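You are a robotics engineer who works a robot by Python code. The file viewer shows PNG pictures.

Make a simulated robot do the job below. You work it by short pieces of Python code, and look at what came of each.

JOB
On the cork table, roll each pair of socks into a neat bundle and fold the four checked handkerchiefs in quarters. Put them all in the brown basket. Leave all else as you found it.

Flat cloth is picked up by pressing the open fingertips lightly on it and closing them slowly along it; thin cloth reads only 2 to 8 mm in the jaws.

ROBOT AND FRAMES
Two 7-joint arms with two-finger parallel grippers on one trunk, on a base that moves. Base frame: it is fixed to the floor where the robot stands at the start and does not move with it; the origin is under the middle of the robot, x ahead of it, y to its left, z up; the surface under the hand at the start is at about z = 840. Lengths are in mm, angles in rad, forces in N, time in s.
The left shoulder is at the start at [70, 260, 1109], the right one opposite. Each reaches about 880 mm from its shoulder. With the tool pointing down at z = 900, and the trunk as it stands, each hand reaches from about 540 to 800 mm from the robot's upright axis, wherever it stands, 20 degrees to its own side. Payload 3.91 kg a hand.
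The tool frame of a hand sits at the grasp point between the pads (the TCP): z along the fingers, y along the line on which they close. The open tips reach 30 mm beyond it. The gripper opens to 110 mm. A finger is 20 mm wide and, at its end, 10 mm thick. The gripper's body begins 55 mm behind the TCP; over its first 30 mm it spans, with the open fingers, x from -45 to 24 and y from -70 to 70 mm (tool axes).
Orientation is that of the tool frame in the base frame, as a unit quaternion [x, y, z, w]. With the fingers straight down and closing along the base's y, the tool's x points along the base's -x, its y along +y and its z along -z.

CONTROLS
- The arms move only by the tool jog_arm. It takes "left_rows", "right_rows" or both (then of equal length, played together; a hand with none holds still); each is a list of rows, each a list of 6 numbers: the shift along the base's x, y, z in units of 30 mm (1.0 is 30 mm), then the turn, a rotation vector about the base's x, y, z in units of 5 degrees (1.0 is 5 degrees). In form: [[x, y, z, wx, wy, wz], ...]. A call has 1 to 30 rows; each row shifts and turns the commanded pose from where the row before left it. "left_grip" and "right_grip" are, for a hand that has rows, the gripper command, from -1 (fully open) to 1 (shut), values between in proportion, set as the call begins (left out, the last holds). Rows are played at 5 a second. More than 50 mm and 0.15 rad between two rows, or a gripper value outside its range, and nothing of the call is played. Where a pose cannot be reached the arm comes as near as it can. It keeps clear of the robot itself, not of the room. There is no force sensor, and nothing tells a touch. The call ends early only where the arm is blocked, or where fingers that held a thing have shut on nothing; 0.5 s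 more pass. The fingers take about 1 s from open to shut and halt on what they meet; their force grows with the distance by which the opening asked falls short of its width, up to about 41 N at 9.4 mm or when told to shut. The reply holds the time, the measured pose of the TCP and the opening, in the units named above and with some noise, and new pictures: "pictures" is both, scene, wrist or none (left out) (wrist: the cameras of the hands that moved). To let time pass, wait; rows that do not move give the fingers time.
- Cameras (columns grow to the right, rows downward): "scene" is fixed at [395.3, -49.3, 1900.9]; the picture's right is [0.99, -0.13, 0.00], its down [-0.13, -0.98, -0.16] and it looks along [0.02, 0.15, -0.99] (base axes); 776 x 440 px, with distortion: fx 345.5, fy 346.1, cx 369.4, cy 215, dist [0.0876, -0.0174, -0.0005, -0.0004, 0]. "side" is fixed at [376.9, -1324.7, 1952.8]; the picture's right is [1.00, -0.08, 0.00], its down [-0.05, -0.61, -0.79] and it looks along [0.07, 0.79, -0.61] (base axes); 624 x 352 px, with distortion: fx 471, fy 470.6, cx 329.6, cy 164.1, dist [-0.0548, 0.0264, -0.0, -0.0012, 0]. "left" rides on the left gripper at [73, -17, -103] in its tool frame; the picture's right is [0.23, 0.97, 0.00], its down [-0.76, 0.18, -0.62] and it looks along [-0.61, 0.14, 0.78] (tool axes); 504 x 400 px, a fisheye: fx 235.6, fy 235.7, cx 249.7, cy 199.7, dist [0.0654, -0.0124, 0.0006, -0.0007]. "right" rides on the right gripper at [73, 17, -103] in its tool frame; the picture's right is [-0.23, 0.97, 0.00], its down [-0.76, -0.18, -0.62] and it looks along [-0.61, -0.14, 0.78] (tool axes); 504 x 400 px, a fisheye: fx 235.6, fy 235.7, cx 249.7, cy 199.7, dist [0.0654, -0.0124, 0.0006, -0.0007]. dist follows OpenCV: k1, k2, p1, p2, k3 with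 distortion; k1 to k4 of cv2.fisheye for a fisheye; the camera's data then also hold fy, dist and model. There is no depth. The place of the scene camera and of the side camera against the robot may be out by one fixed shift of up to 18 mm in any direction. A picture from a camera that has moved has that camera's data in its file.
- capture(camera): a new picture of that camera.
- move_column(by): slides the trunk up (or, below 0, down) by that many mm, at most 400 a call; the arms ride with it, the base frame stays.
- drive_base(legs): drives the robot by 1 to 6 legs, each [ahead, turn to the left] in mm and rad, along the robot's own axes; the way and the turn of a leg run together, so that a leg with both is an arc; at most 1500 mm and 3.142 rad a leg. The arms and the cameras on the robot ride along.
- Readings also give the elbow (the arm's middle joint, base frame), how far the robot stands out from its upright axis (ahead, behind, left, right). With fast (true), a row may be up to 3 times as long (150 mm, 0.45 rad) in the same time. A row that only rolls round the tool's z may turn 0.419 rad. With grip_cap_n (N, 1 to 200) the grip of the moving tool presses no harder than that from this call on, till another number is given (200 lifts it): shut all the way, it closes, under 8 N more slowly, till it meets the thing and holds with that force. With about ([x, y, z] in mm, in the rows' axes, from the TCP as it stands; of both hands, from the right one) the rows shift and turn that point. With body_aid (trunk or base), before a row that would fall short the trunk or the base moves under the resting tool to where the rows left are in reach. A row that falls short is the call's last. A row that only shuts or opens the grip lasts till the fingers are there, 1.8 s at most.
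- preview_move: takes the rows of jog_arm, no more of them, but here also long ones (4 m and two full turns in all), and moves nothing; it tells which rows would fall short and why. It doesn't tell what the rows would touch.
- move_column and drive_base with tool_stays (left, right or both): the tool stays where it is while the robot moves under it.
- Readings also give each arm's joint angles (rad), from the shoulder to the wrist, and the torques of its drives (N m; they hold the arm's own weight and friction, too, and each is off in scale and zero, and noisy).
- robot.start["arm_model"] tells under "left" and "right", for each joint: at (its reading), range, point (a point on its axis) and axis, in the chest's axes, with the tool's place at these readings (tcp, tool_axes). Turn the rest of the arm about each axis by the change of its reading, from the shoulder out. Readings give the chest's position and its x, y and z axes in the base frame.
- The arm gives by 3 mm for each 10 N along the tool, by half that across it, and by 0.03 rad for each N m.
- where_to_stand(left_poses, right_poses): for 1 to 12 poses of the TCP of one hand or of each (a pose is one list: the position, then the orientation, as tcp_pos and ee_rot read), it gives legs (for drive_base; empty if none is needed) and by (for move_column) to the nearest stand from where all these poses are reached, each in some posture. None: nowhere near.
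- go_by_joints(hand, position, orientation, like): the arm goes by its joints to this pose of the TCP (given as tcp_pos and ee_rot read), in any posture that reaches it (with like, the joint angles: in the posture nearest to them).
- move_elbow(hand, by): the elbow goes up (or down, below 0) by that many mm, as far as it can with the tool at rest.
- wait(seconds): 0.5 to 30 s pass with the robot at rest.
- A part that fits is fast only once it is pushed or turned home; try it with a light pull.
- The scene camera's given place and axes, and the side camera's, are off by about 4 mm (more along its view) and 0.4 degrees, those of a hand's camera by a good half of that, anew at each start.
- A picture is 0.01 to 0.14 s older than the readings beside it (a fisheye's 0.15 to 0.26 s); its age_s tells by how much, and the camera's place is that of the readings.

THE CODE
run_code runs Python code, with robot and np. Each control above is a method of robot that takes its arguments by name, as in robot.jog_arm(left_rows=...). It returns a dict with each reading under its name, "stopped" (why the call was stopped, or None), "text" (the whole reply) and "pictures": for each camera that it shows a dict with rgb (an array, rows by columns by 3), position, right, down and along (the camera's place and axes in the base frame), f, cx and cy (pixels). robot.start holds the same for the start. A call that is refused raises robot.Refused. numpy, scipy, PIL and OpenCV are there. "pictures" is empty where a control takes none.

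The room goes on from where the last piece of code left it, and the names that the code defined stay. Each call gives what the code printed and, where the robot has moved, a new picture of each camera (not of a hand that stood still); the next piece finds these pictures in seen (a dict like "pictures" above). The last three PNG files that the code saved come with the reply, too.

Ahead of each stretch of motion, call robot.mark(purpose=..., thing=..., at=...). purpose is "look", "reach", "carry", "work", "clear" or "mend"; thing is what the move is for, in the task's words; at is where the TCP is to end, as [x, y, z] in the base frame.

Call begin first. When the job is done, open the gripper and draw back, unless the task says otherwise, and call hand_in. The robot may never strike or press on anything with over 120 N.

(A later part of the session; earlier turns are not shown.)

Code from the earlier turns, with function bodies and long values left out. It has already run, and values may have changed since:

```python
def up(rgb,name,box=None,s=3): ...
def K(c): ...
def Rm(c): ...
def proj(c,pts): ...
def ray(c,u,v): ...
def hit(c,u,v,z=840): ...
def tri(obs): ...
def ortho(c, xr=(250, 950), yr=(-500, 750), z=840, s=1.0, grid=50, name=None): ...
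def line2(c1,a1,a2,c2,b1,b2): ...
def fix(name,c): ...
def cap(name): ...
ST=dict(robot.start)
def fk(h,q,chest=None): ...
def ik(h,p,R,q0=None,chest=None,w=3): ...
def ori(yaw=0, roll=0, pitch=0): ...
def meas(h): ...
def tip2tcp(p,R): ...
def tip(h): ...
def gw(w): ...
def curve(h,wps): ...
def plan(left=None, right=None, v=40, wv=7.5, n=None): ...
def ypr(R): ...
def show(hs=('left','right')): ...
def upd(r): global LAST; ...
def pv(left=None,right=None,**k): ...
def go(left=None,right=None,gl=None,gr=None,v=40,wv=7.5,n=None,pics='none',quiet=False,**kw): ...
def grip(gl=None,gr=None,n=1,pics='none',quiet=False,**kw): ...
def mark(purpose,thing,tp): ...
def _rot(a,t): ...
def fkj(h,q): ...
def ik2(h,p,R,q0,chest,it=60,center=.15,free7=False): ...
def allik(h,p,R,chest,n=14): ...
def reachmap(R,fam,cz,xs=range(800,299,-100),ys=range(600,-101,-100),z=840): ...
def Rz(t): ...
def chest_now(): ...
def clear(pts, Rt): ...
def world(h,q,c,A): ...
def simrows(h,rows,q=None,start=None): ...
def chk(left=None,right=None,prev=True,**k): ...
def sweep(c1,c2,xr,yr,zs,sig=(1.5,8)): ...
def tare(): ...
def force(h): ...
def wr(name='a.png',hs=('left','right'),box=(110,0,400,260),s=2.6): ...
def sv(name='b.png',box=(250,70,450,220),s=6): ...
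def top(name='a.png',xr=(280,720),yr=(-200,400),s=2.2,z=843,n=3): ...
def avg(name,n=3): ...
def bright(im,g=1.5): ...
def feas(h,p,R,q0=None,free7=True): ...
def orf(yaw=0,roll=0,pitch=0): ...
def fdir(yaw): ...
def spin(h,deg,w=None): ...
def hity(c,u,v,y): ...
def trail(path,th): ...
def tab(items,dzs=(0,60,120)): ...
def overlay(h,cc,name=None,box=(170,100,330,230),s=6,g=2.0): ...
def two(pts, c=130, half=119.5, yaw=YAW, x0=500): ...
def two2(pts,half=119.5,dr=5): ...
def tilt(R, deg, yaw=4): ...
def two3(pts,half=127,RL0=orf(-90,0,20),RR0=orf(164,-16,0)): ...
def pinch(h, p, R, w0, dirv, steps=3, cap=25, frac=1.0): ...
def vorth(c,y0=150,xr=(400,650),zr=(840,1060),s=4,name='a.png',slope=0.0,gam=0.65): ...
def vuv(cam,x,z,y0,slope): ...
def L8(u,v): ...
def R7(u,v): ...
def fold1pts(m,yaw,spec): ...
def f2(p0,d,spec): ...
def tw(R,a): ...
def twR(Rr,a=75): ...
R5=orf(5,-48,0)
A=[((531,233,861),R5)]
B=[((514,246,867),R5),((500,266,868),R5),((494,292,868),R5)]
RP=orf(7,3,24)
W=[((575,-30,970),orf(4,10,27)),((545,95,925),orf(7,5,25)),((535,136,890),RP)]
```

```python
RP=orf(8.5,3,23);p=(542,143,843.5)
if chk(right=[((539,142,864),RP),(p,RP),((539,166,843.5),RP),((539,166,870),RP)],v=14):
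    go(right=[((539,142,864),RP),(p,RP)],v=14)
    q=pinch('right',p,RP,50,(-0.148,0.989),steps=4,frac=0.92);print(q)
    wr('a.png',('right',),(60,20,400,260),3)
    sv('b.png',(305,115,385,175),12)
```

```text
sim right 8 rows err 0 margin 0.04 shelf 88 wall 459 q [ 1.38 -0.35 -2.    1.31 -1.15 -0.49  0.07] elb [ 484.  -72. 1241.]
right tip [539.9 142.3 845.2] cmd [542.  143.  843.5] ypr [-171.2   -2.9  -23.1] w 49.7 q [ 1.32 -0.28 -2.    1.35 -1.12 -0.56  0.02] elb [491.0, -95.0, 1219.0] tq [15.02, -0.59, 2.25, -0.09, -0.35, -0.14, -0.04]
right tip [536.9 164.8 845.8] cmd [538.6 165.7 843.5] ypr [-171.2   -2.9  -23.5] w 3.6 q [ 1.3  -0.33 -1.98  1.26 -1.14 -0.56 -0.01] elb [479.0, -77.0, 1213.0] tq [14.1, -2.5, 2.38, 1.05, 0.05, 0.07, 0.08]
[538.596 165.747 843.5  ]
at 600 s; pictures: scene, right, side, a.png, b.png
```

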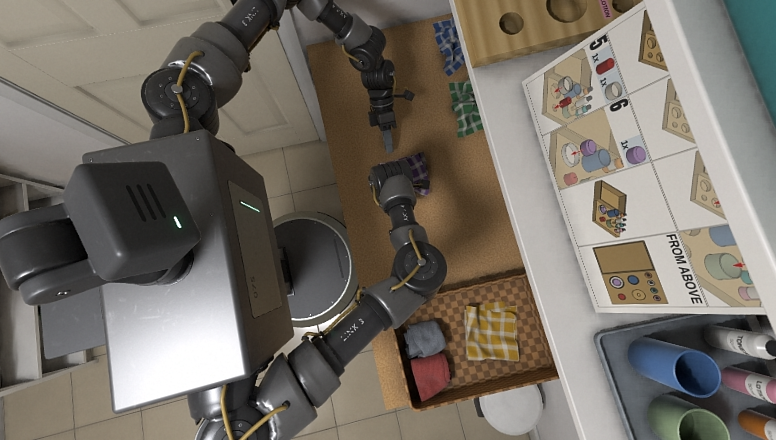

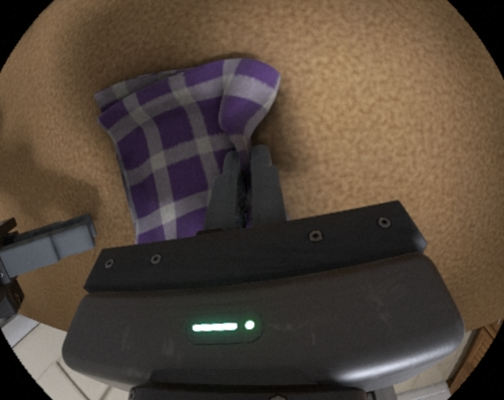

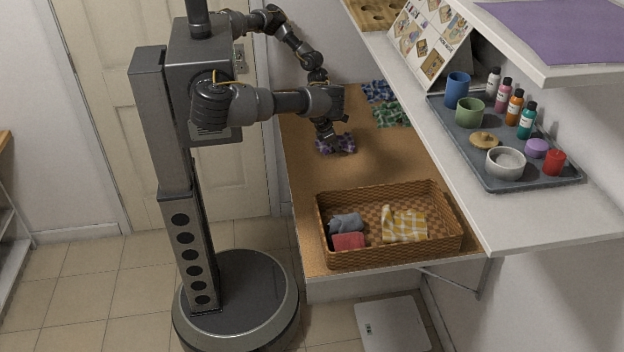

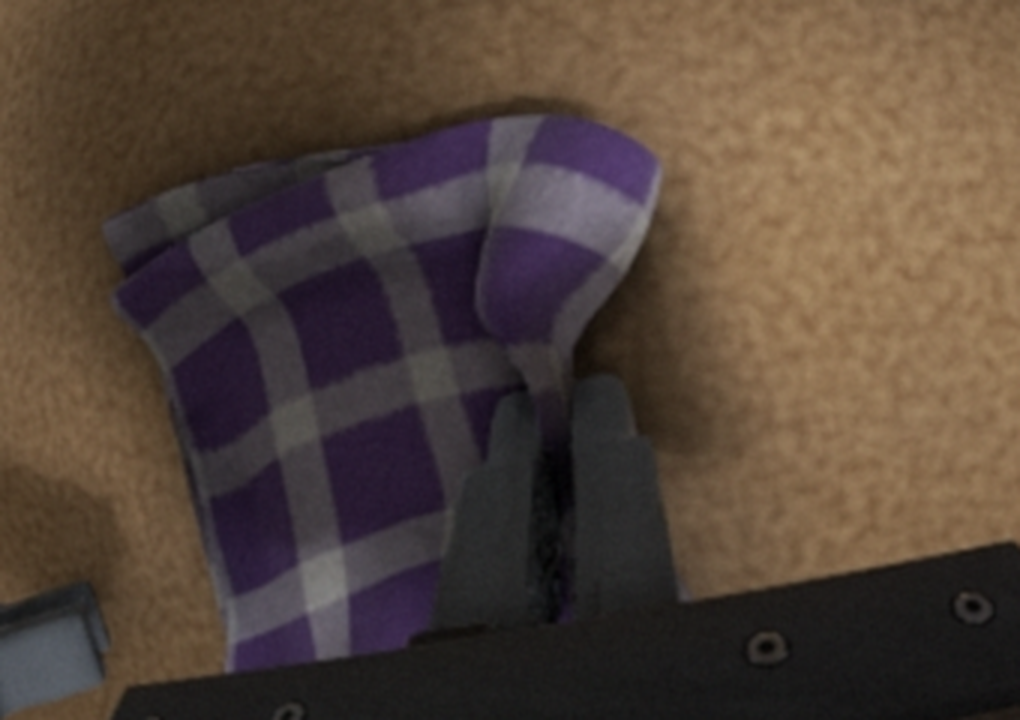

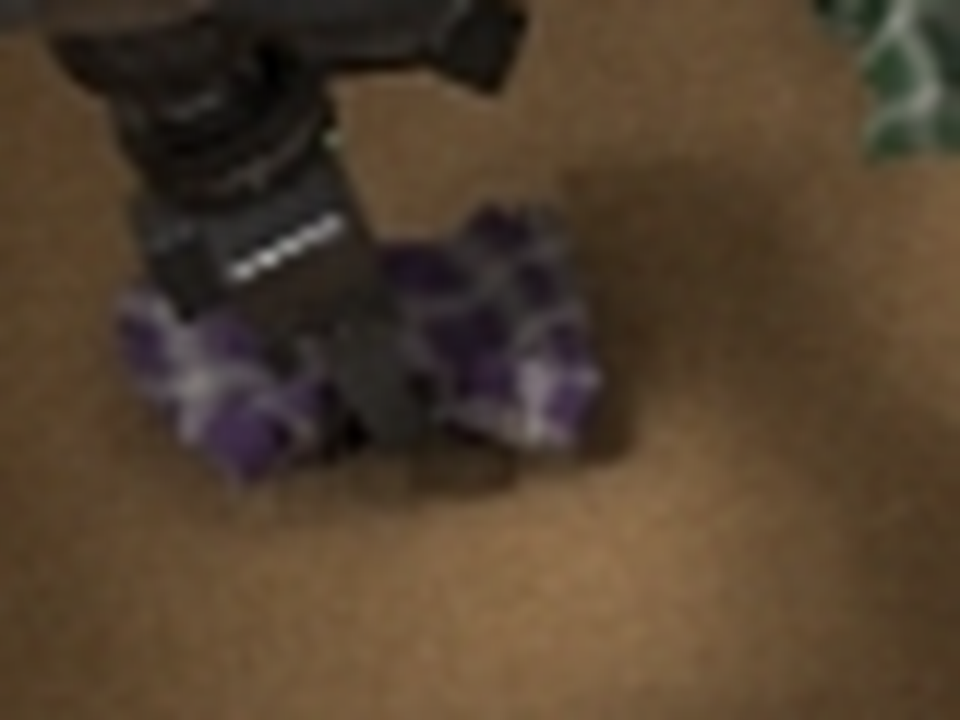

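```python
W=[((541,167,870),orf(10,4,24)),((543,168,900),orf(11,5,25))]
if chk(right=W,v=16):
    mark('carry','purple checked handkerchief',(703,-300,875))
    go(right=W,v=16)
    cl=avg('left',4);im=np.clip((cl['rgb']/255.)**0.65*255*1.1,0,255).astype(np.uint8)
    up(im,'a.png',(220,0,440,230),4.5)
    sv('b.png',(305,105,385,175),12)
    wr('c.png',('right',),(60,20,400,260),3)
    print(upd(robot.capture(camera='right'))['right_gripper_width'] if 0 else ST['right_gripper_width'])
```

```text
sim right 5 rows err 0 margin 0.08 shelf 89 wall 460 q [ 1.39 -0.28 -1.89  1.4  -1.21 -0.57  0.03] elb [ 496.  -91. 1245.]
right tip [541.  167.3 901.5] cmd [543. 168. 900.] ypr [-168.5   -5.   -25.2] w 3.4 q [ 1.4  -0.28 -1.9   1.42 -1.2  -0.57  0.04] elb [496.0, -92.0, 1248.0] tq [15.89, -1.09, 3.24, -0.36, -0.28, -0.16, -0.01]
3.4
at 602 s; pictures: scene, right, side, a.png, b.png, c.png
```

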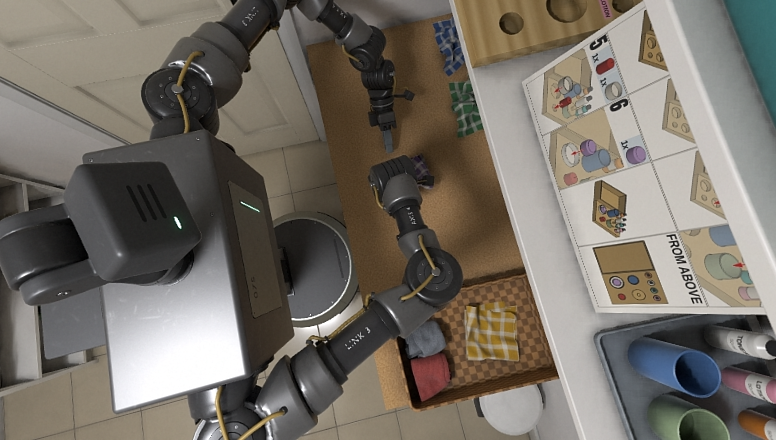

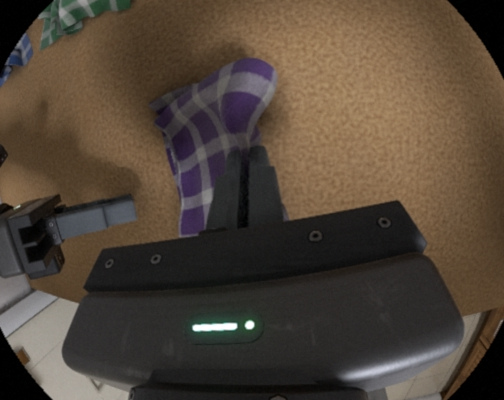

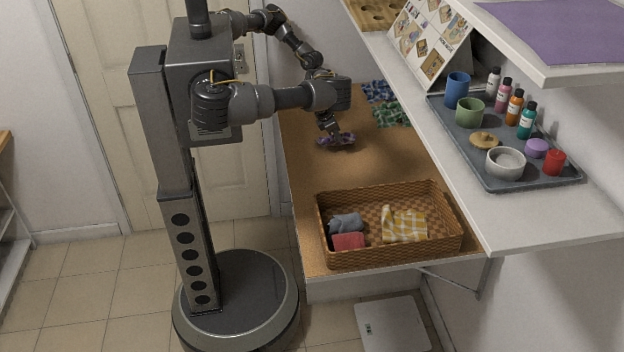

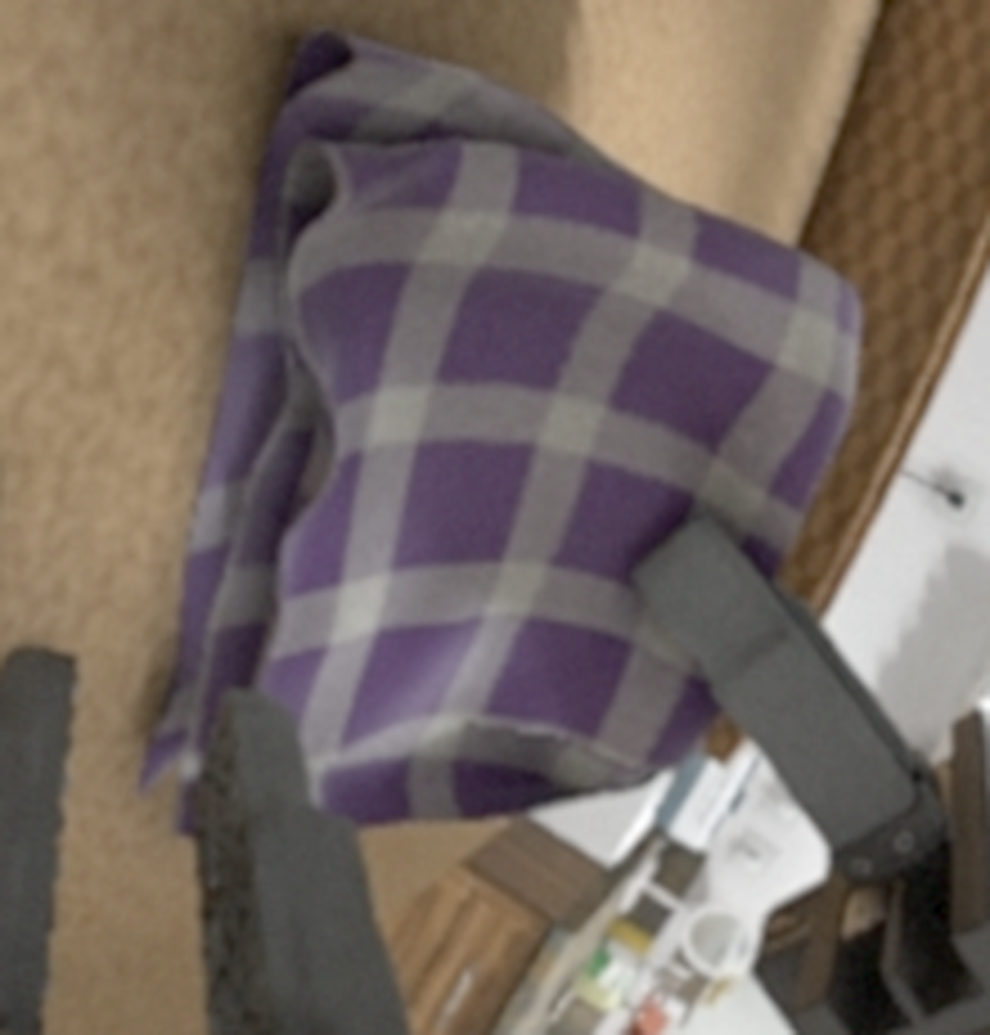

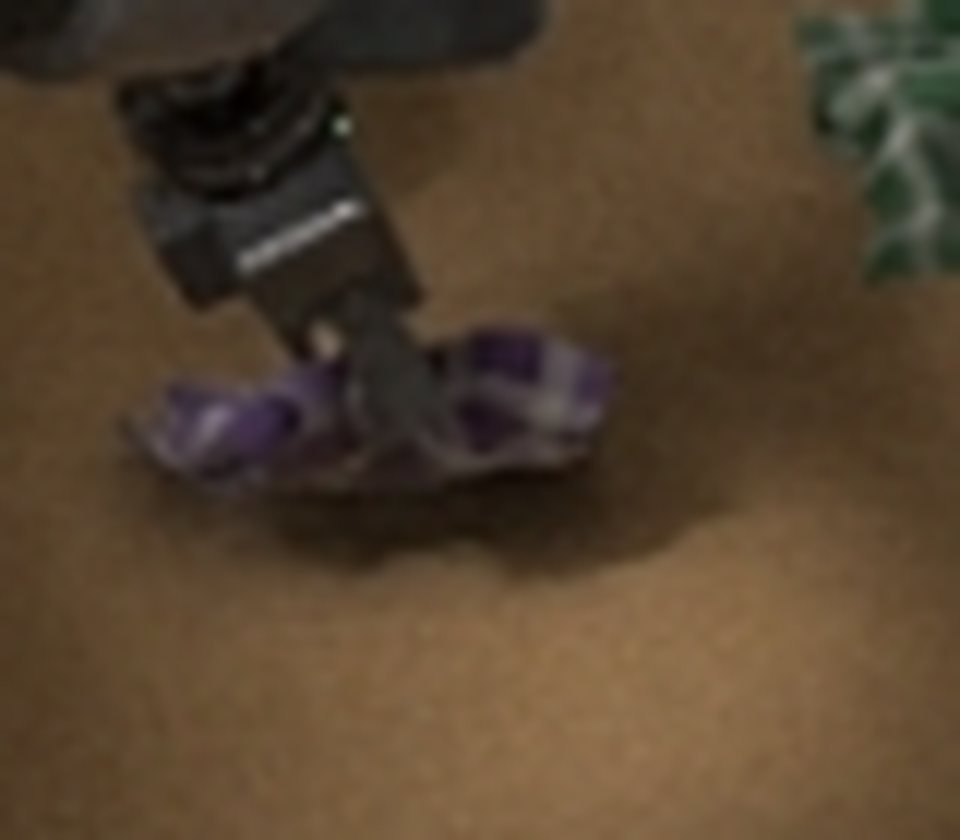

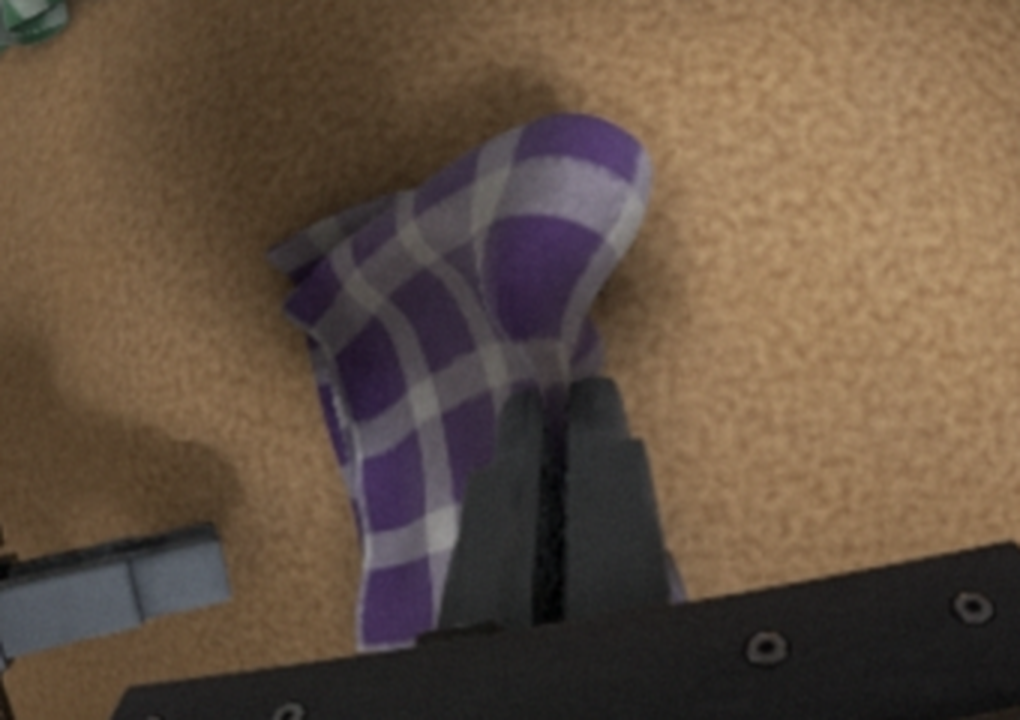

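```python
W=[((547,168,945),orf(11,5,26)),((556,145,1005),orf(9,4,27))]
if chk(right=W,v=20):
    go(right=W,v=20)
    cl=avg('left',4);vorth(cl,158,(440,690),slope=0.16,name='a.png')
    cs=avg('side',4);vorth(cs,138,(440,690),name='b.png',slope=0.16)
    cr=avg('right',4);up(cr['rgb'],'c.png',(170,40,340,240),5)
```

```text
sim right 7 rows err 0 margin 0.11 shelf 77 wall 463 q [ 1.64 -0.25 -1.82  1.61 -1.35 -0.42  0.27] elb [ 509. -102. 1338.]
right tip [ 554.1  144.5 1005.9] cmd [ 556.  145. 1005.] ypr [-170.5   -4.   -27.1] w 3.4 q [ 1.72 -0.27 -1.92  1.65 -1.25 -0.36  0.31] elb [503.0, -95.0, 1363.0] tq [16.13, 1.94, 2.96, -1.67, -0.4, -0.16, 0.06]
at 606 s; pictures: scene, right, side, a.png, b.png, c.png
```

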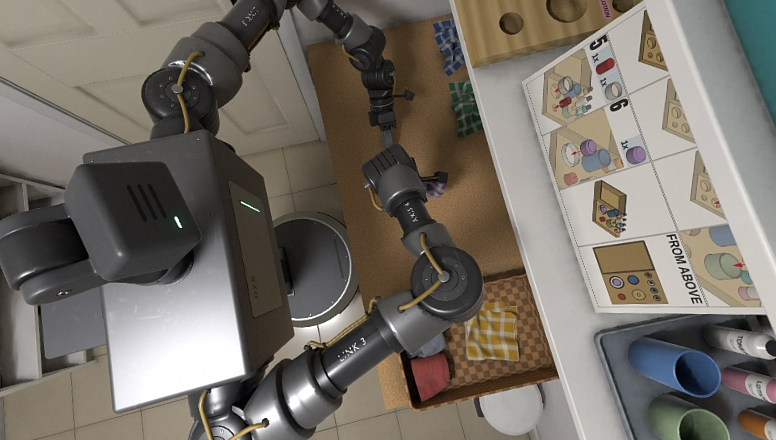

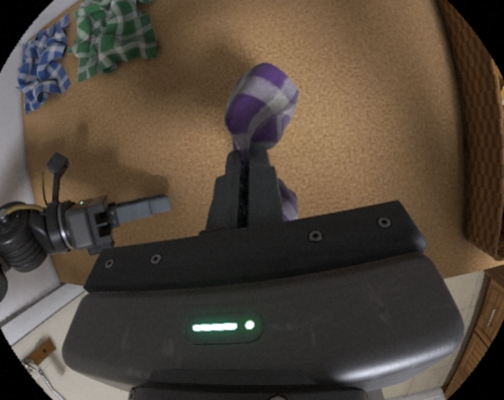

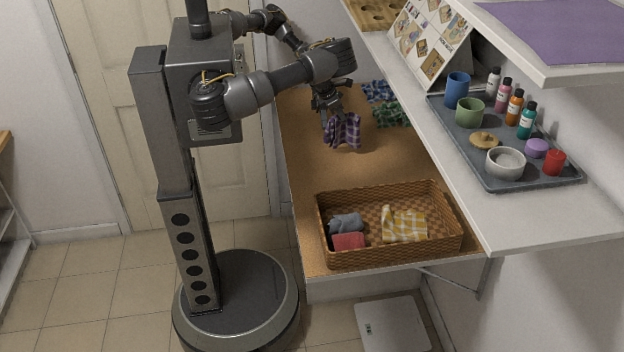

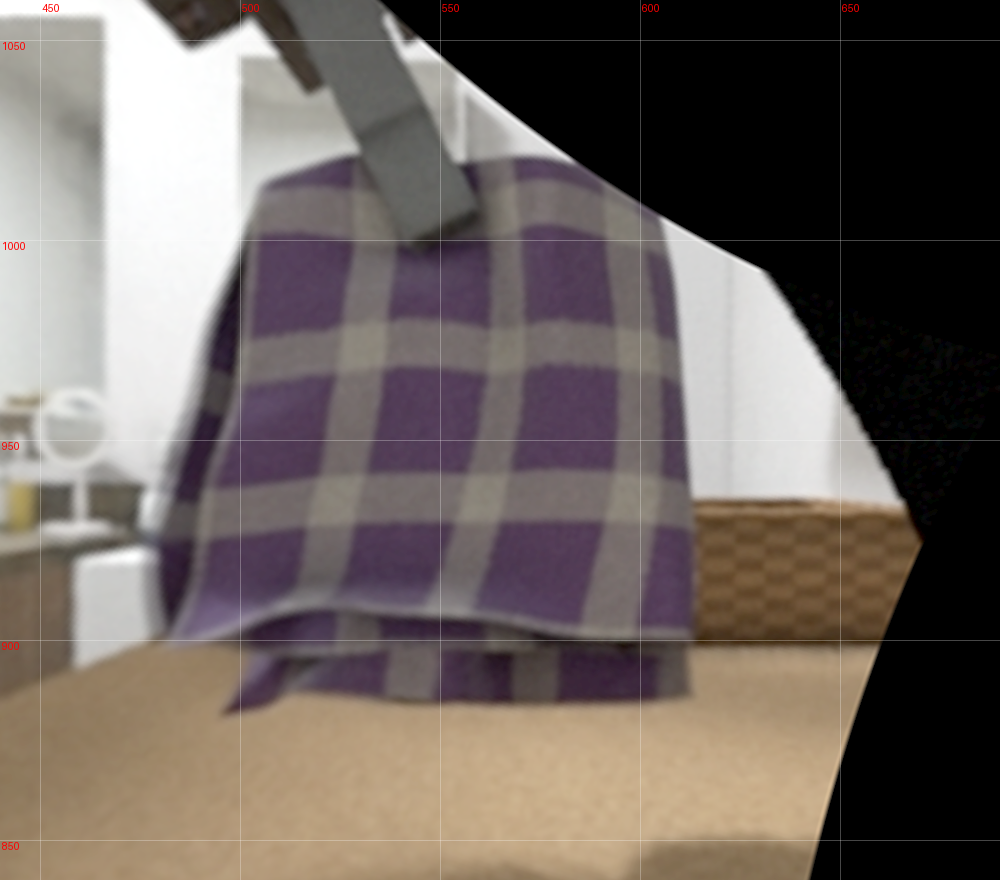

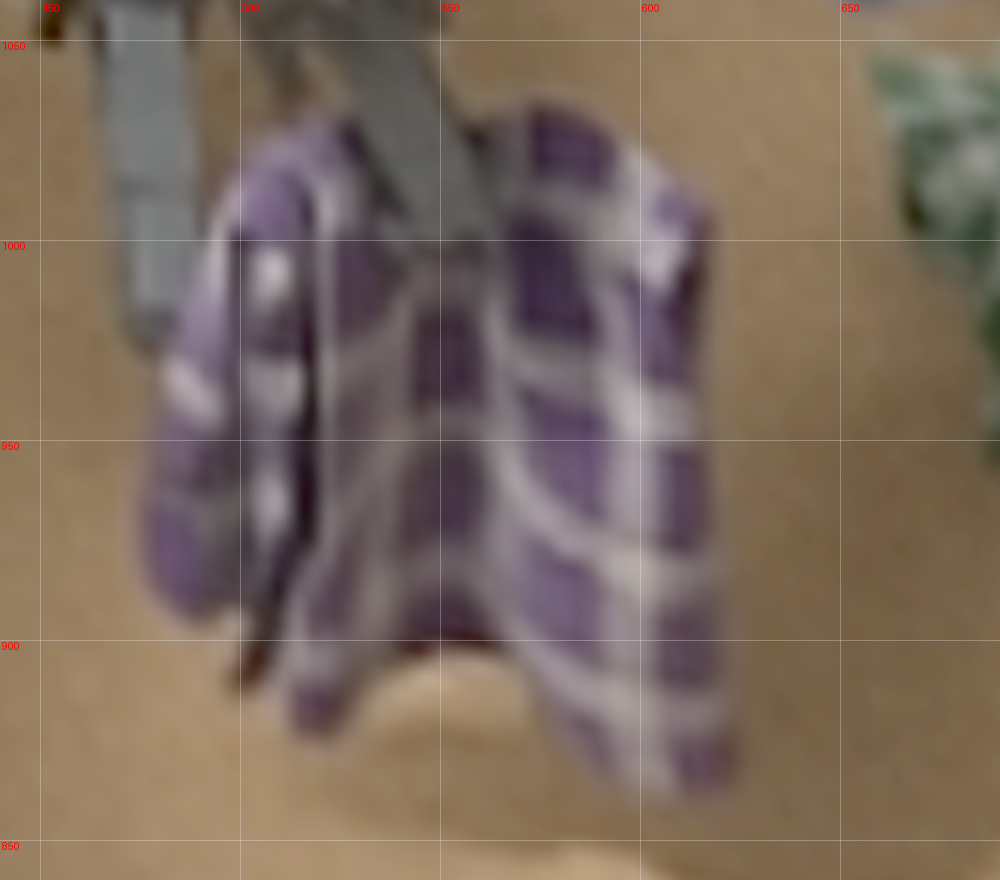

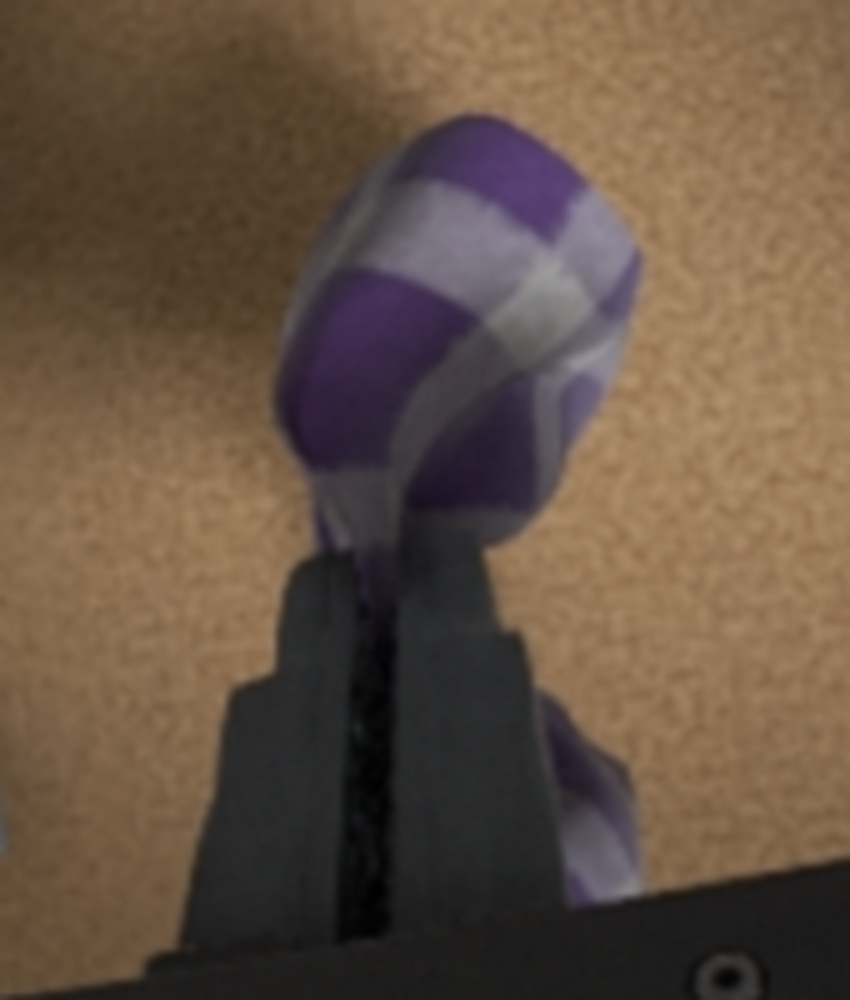

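```python
W=[((575,60,1048),orf(7,3,29)),((600,-90,1058),orf(5,1,31)),((622,-205,1056),orf(4,0,33)),((665,-212,1018),orf(3,0,33)),((696,-190,982),orf(2,0,31))]
W2=[((699,-186,968),orf(2,0,30)),((702,-228,952),orf(2,0,28)),((705,-276,917),orf(1,1,26)),((707,-308,882),orf(1,2,24)),((708,-314,870),orf(1,2,24))]
print(chk(right=W+W2,v=30))
if chk(right=W,v=28):
    go(right=W,v=28)
    wr('a.png',('right',),(100,20,400,260),3)
    sv('b.png',(340,150,470,260),8)
    top('c.png',(570,870),(-420,-100),3,z=850)
```

```text
sim right 23 rows err 0 margin 0.16 shelf 25 wall 499 q [ 1.5   0.78 -2.16  1.59 -0.64 -0.36 -0.73] elb [ 475. -477. 1284.]
True
 sim right 19 rows err 0 margin 0.16 shelf 31 wall 497 q [ 1.74  0.54 -2.14  1.88 -0.95 -0.53 -0.24] elb [ 516. -399. 1359.]
right tip [ 694.1 -191.1  982.9] cmd [ 696. -190.  982.] ypr [-177.7   -0.2  -31.2] w 3.4 q [ 1.73  0.56 -2.12  1.89 -0.96 -0.54 -0.25] elb [515.0, -403.0, 1357.0] tq [17.78, 0.42, 2.88, -0.92, 0.04, -0.28, 0.0]
at 611 s; pictures: scene, right, side, a.png, b.png, c.png
```

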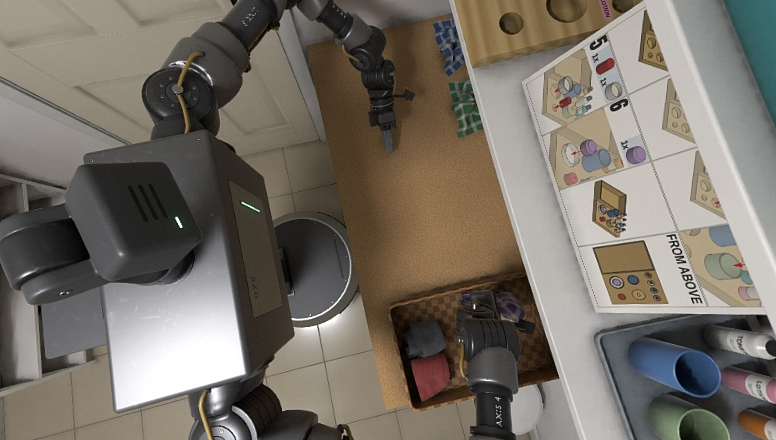

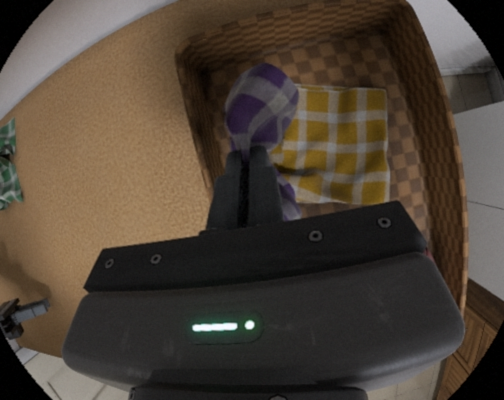

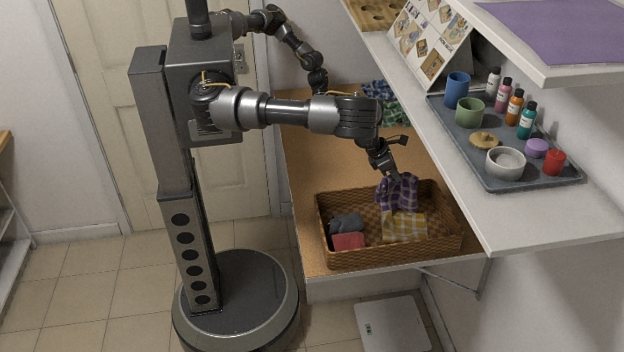

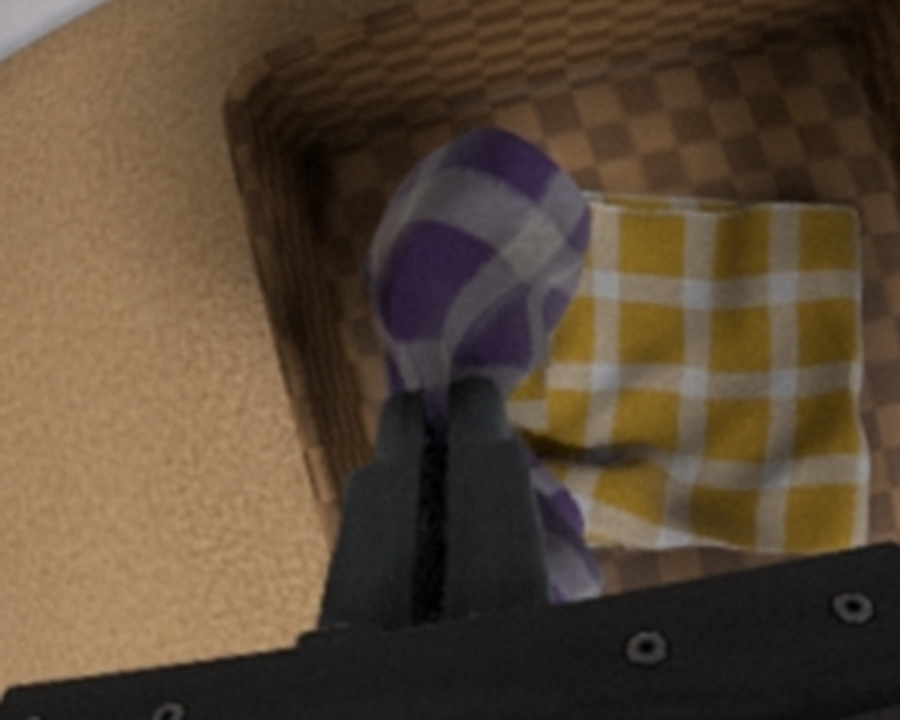

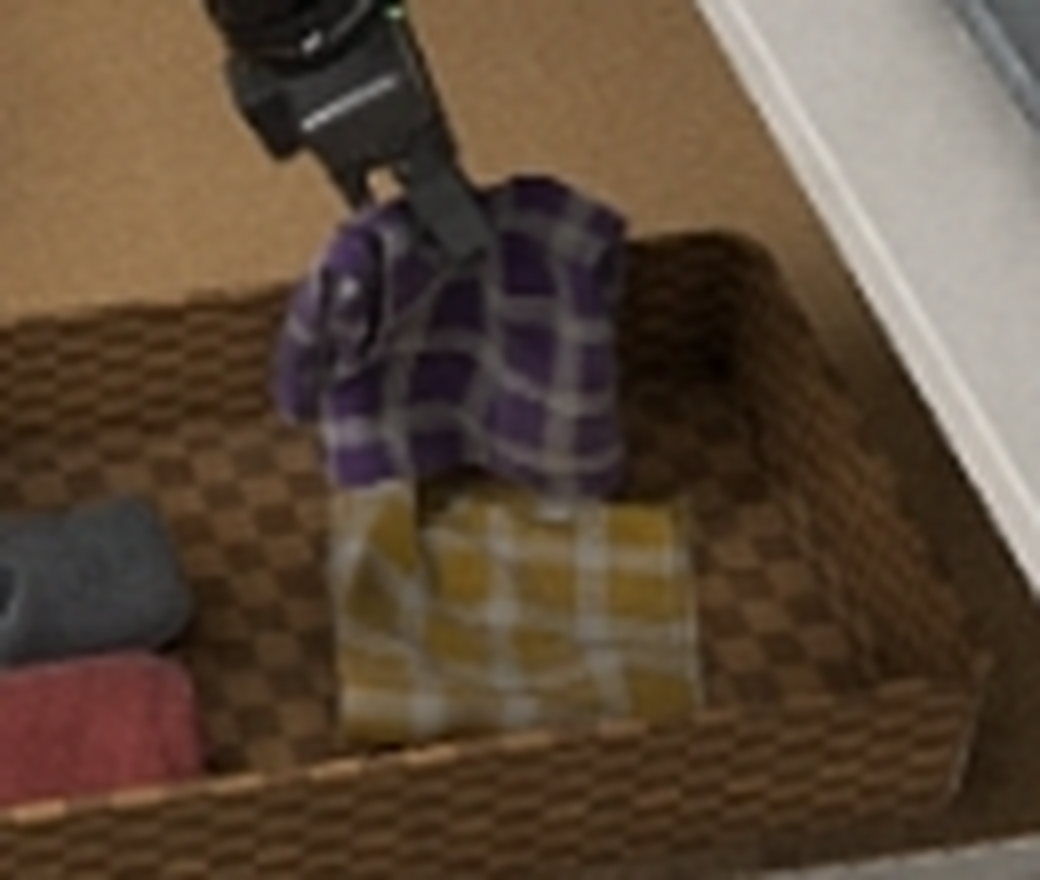

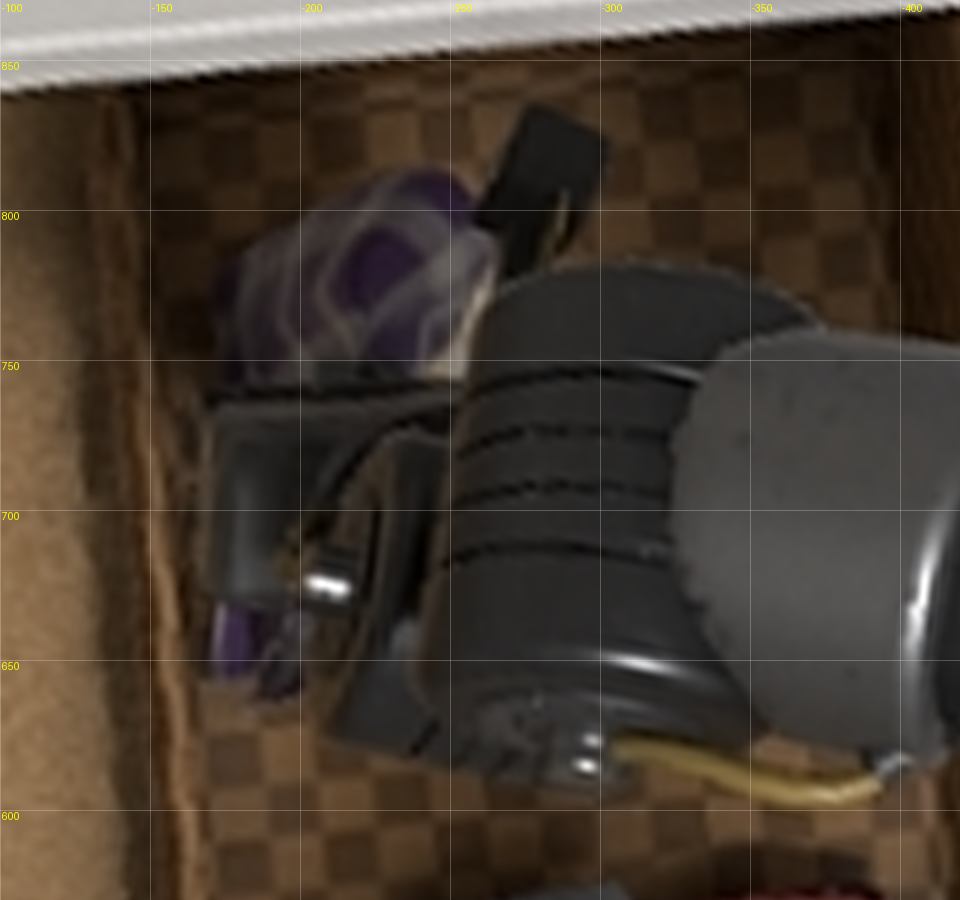

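```python
W2=[((699,-205,974),orf(2,0,30)),((702,-243,955),orf(2,0,28)),((705,-282,920),orf(1,1,26)),((707,-311,886),orf(1,2,24)),((708,-319,873),orf(1,2,24))]
if chk(right=W2,v=16):
    go(right=W2,v=16)
    wr('a.png',('right',),(60,20,400,270),3)
    sv('b.png',(340,170,470,270),8)
    top('c.png',(570,870),(-420,-100),3,z=858)
```

```text
sim right 12 rows err 0 margin 0.44 shelf 26 wall 827 q [ 1.49  0.8  -2.11  1.59 -0.66 -0.36 -0.76] elb [ 470. -484. 1279.]
right tip [ 705.7 -319.9  874.2] cmd [ 708. -319.  873.] ypr [-178.8   -2.   -24.3] w 3.4 q [ 1.5   0.8  -2.14  1.6  -0.64 -0.36 -0.75] elb [470.0, -484.0, 1285.0] tq [16.53, 1.34, 3.1, -0.95, 0.2, -0.03, 0.09]
at 614 s; pictures: scene, right, side, a.png, b.png, c.png
```

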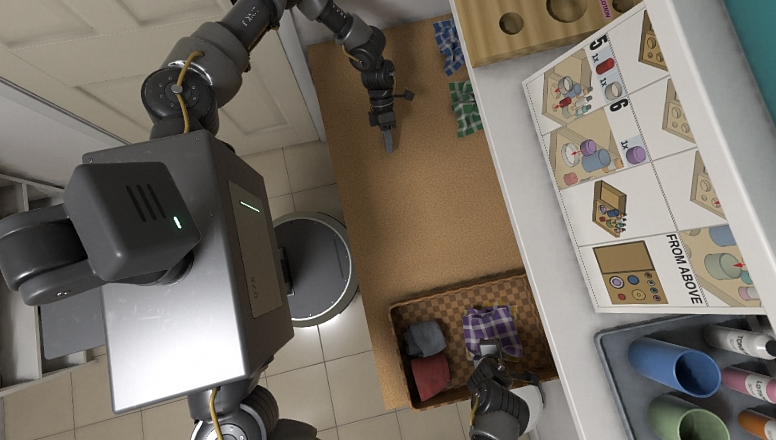

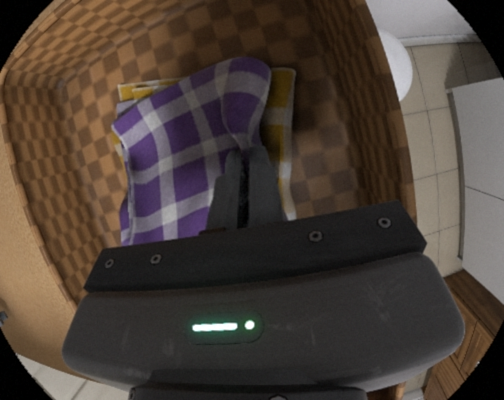

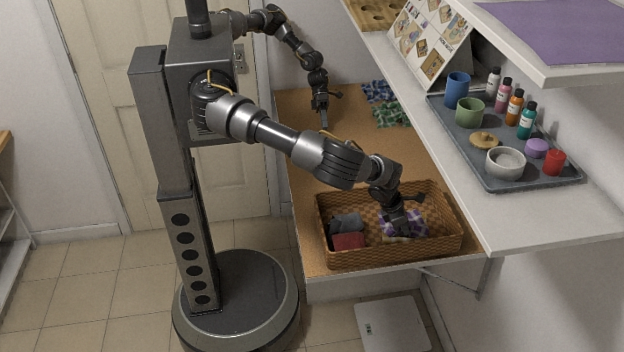

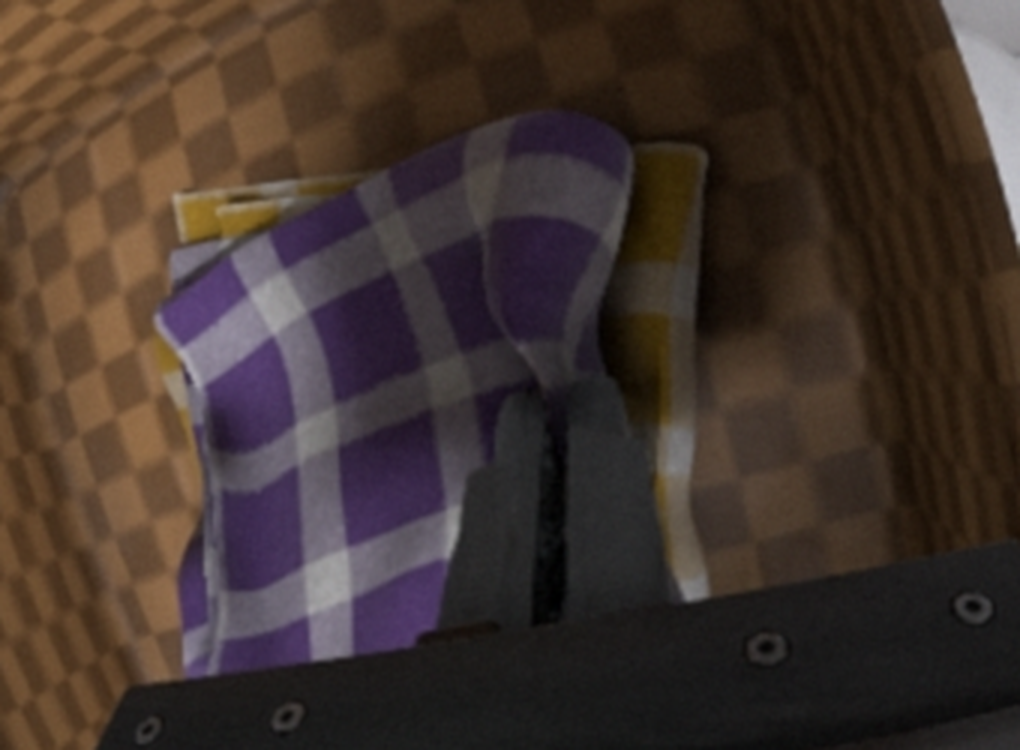

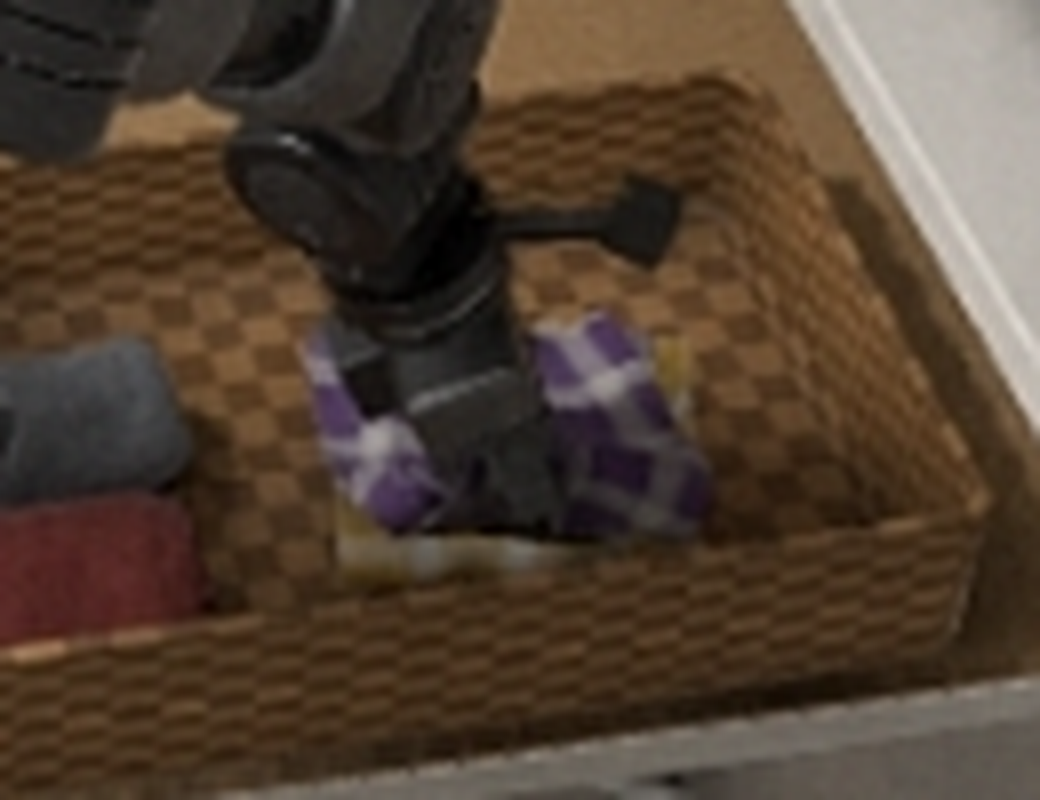

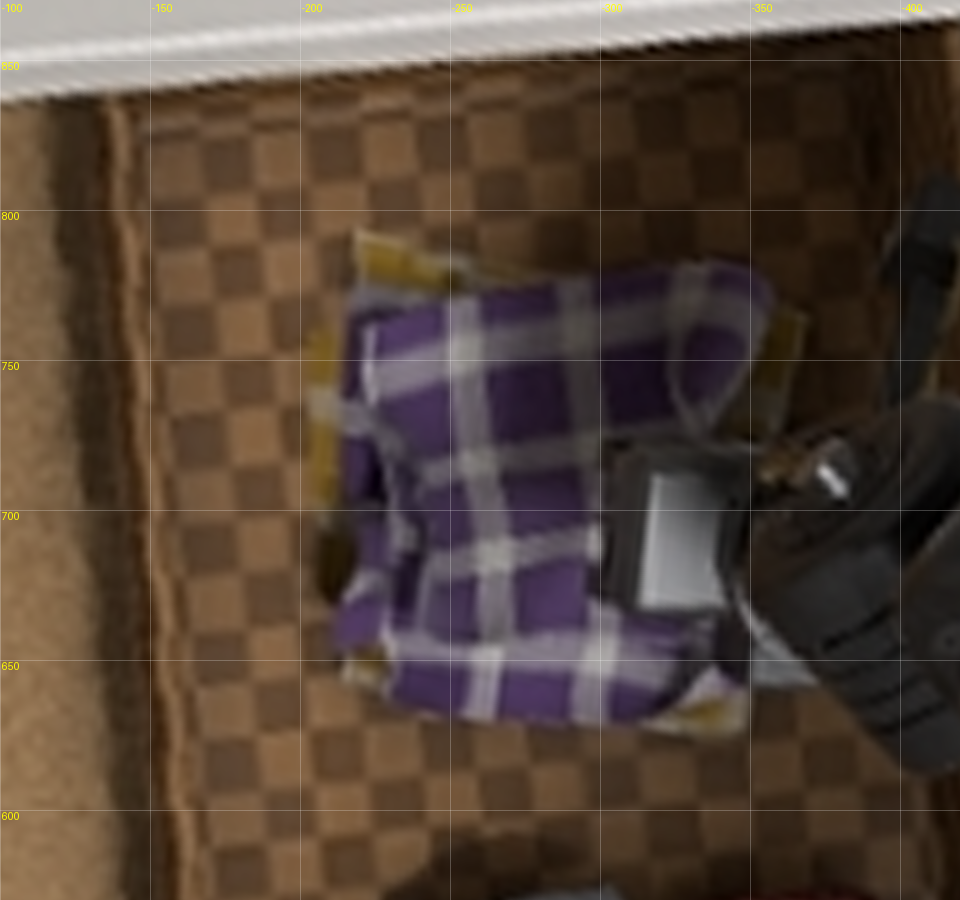

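```python
R1=orf(1,2,24)
W=[((708,-337,877),R1),((707,-350,888),R1),((700,-345,925),orf(1,3,27)),((660,-270,965),orf(2,5,31))]
if chk(right=W,v=16):
    mark('clear','purple checked handkerchief',W[-1][0])
    try: go(right=[((708,-324,871),R1)],gr=20,n=2,quiet=True)
    except RuntimeError: print('stop')
    go(right=W,v=16)
    wr('a.png',('right',),(100,0,440,250),3)
    sv('b.png',(340,170,470,270),8)
    cr=avg('right',3);ortho(cr,(600,850),(-410,-140),865,4,name='c.png')
```

```text
sim right 12 rows err 0 margin 0.43 shelf 56 wall 880 q [ 1.6   0.9  -2.01  2.01 -0.84 -0.6  -0.53] elb [ 451. -511. 1316.]
right tip [ 657.6 -270.2  966.2] cmd [ 660. -270.  965.] ypr [-177.7   -4.9  -31.1] w 20.4 q [ 1.67  0.89 -2.1   2.03 -0.8  -0.59 -0.51] elb [452.0, -509.0, 1327.0] tq [14.88, -0.05, 3.5, -0.08, 0.15, -0.15, 0.05]
at 617 s; pictures: scene, right, side, a.png, b.png, c.png
```

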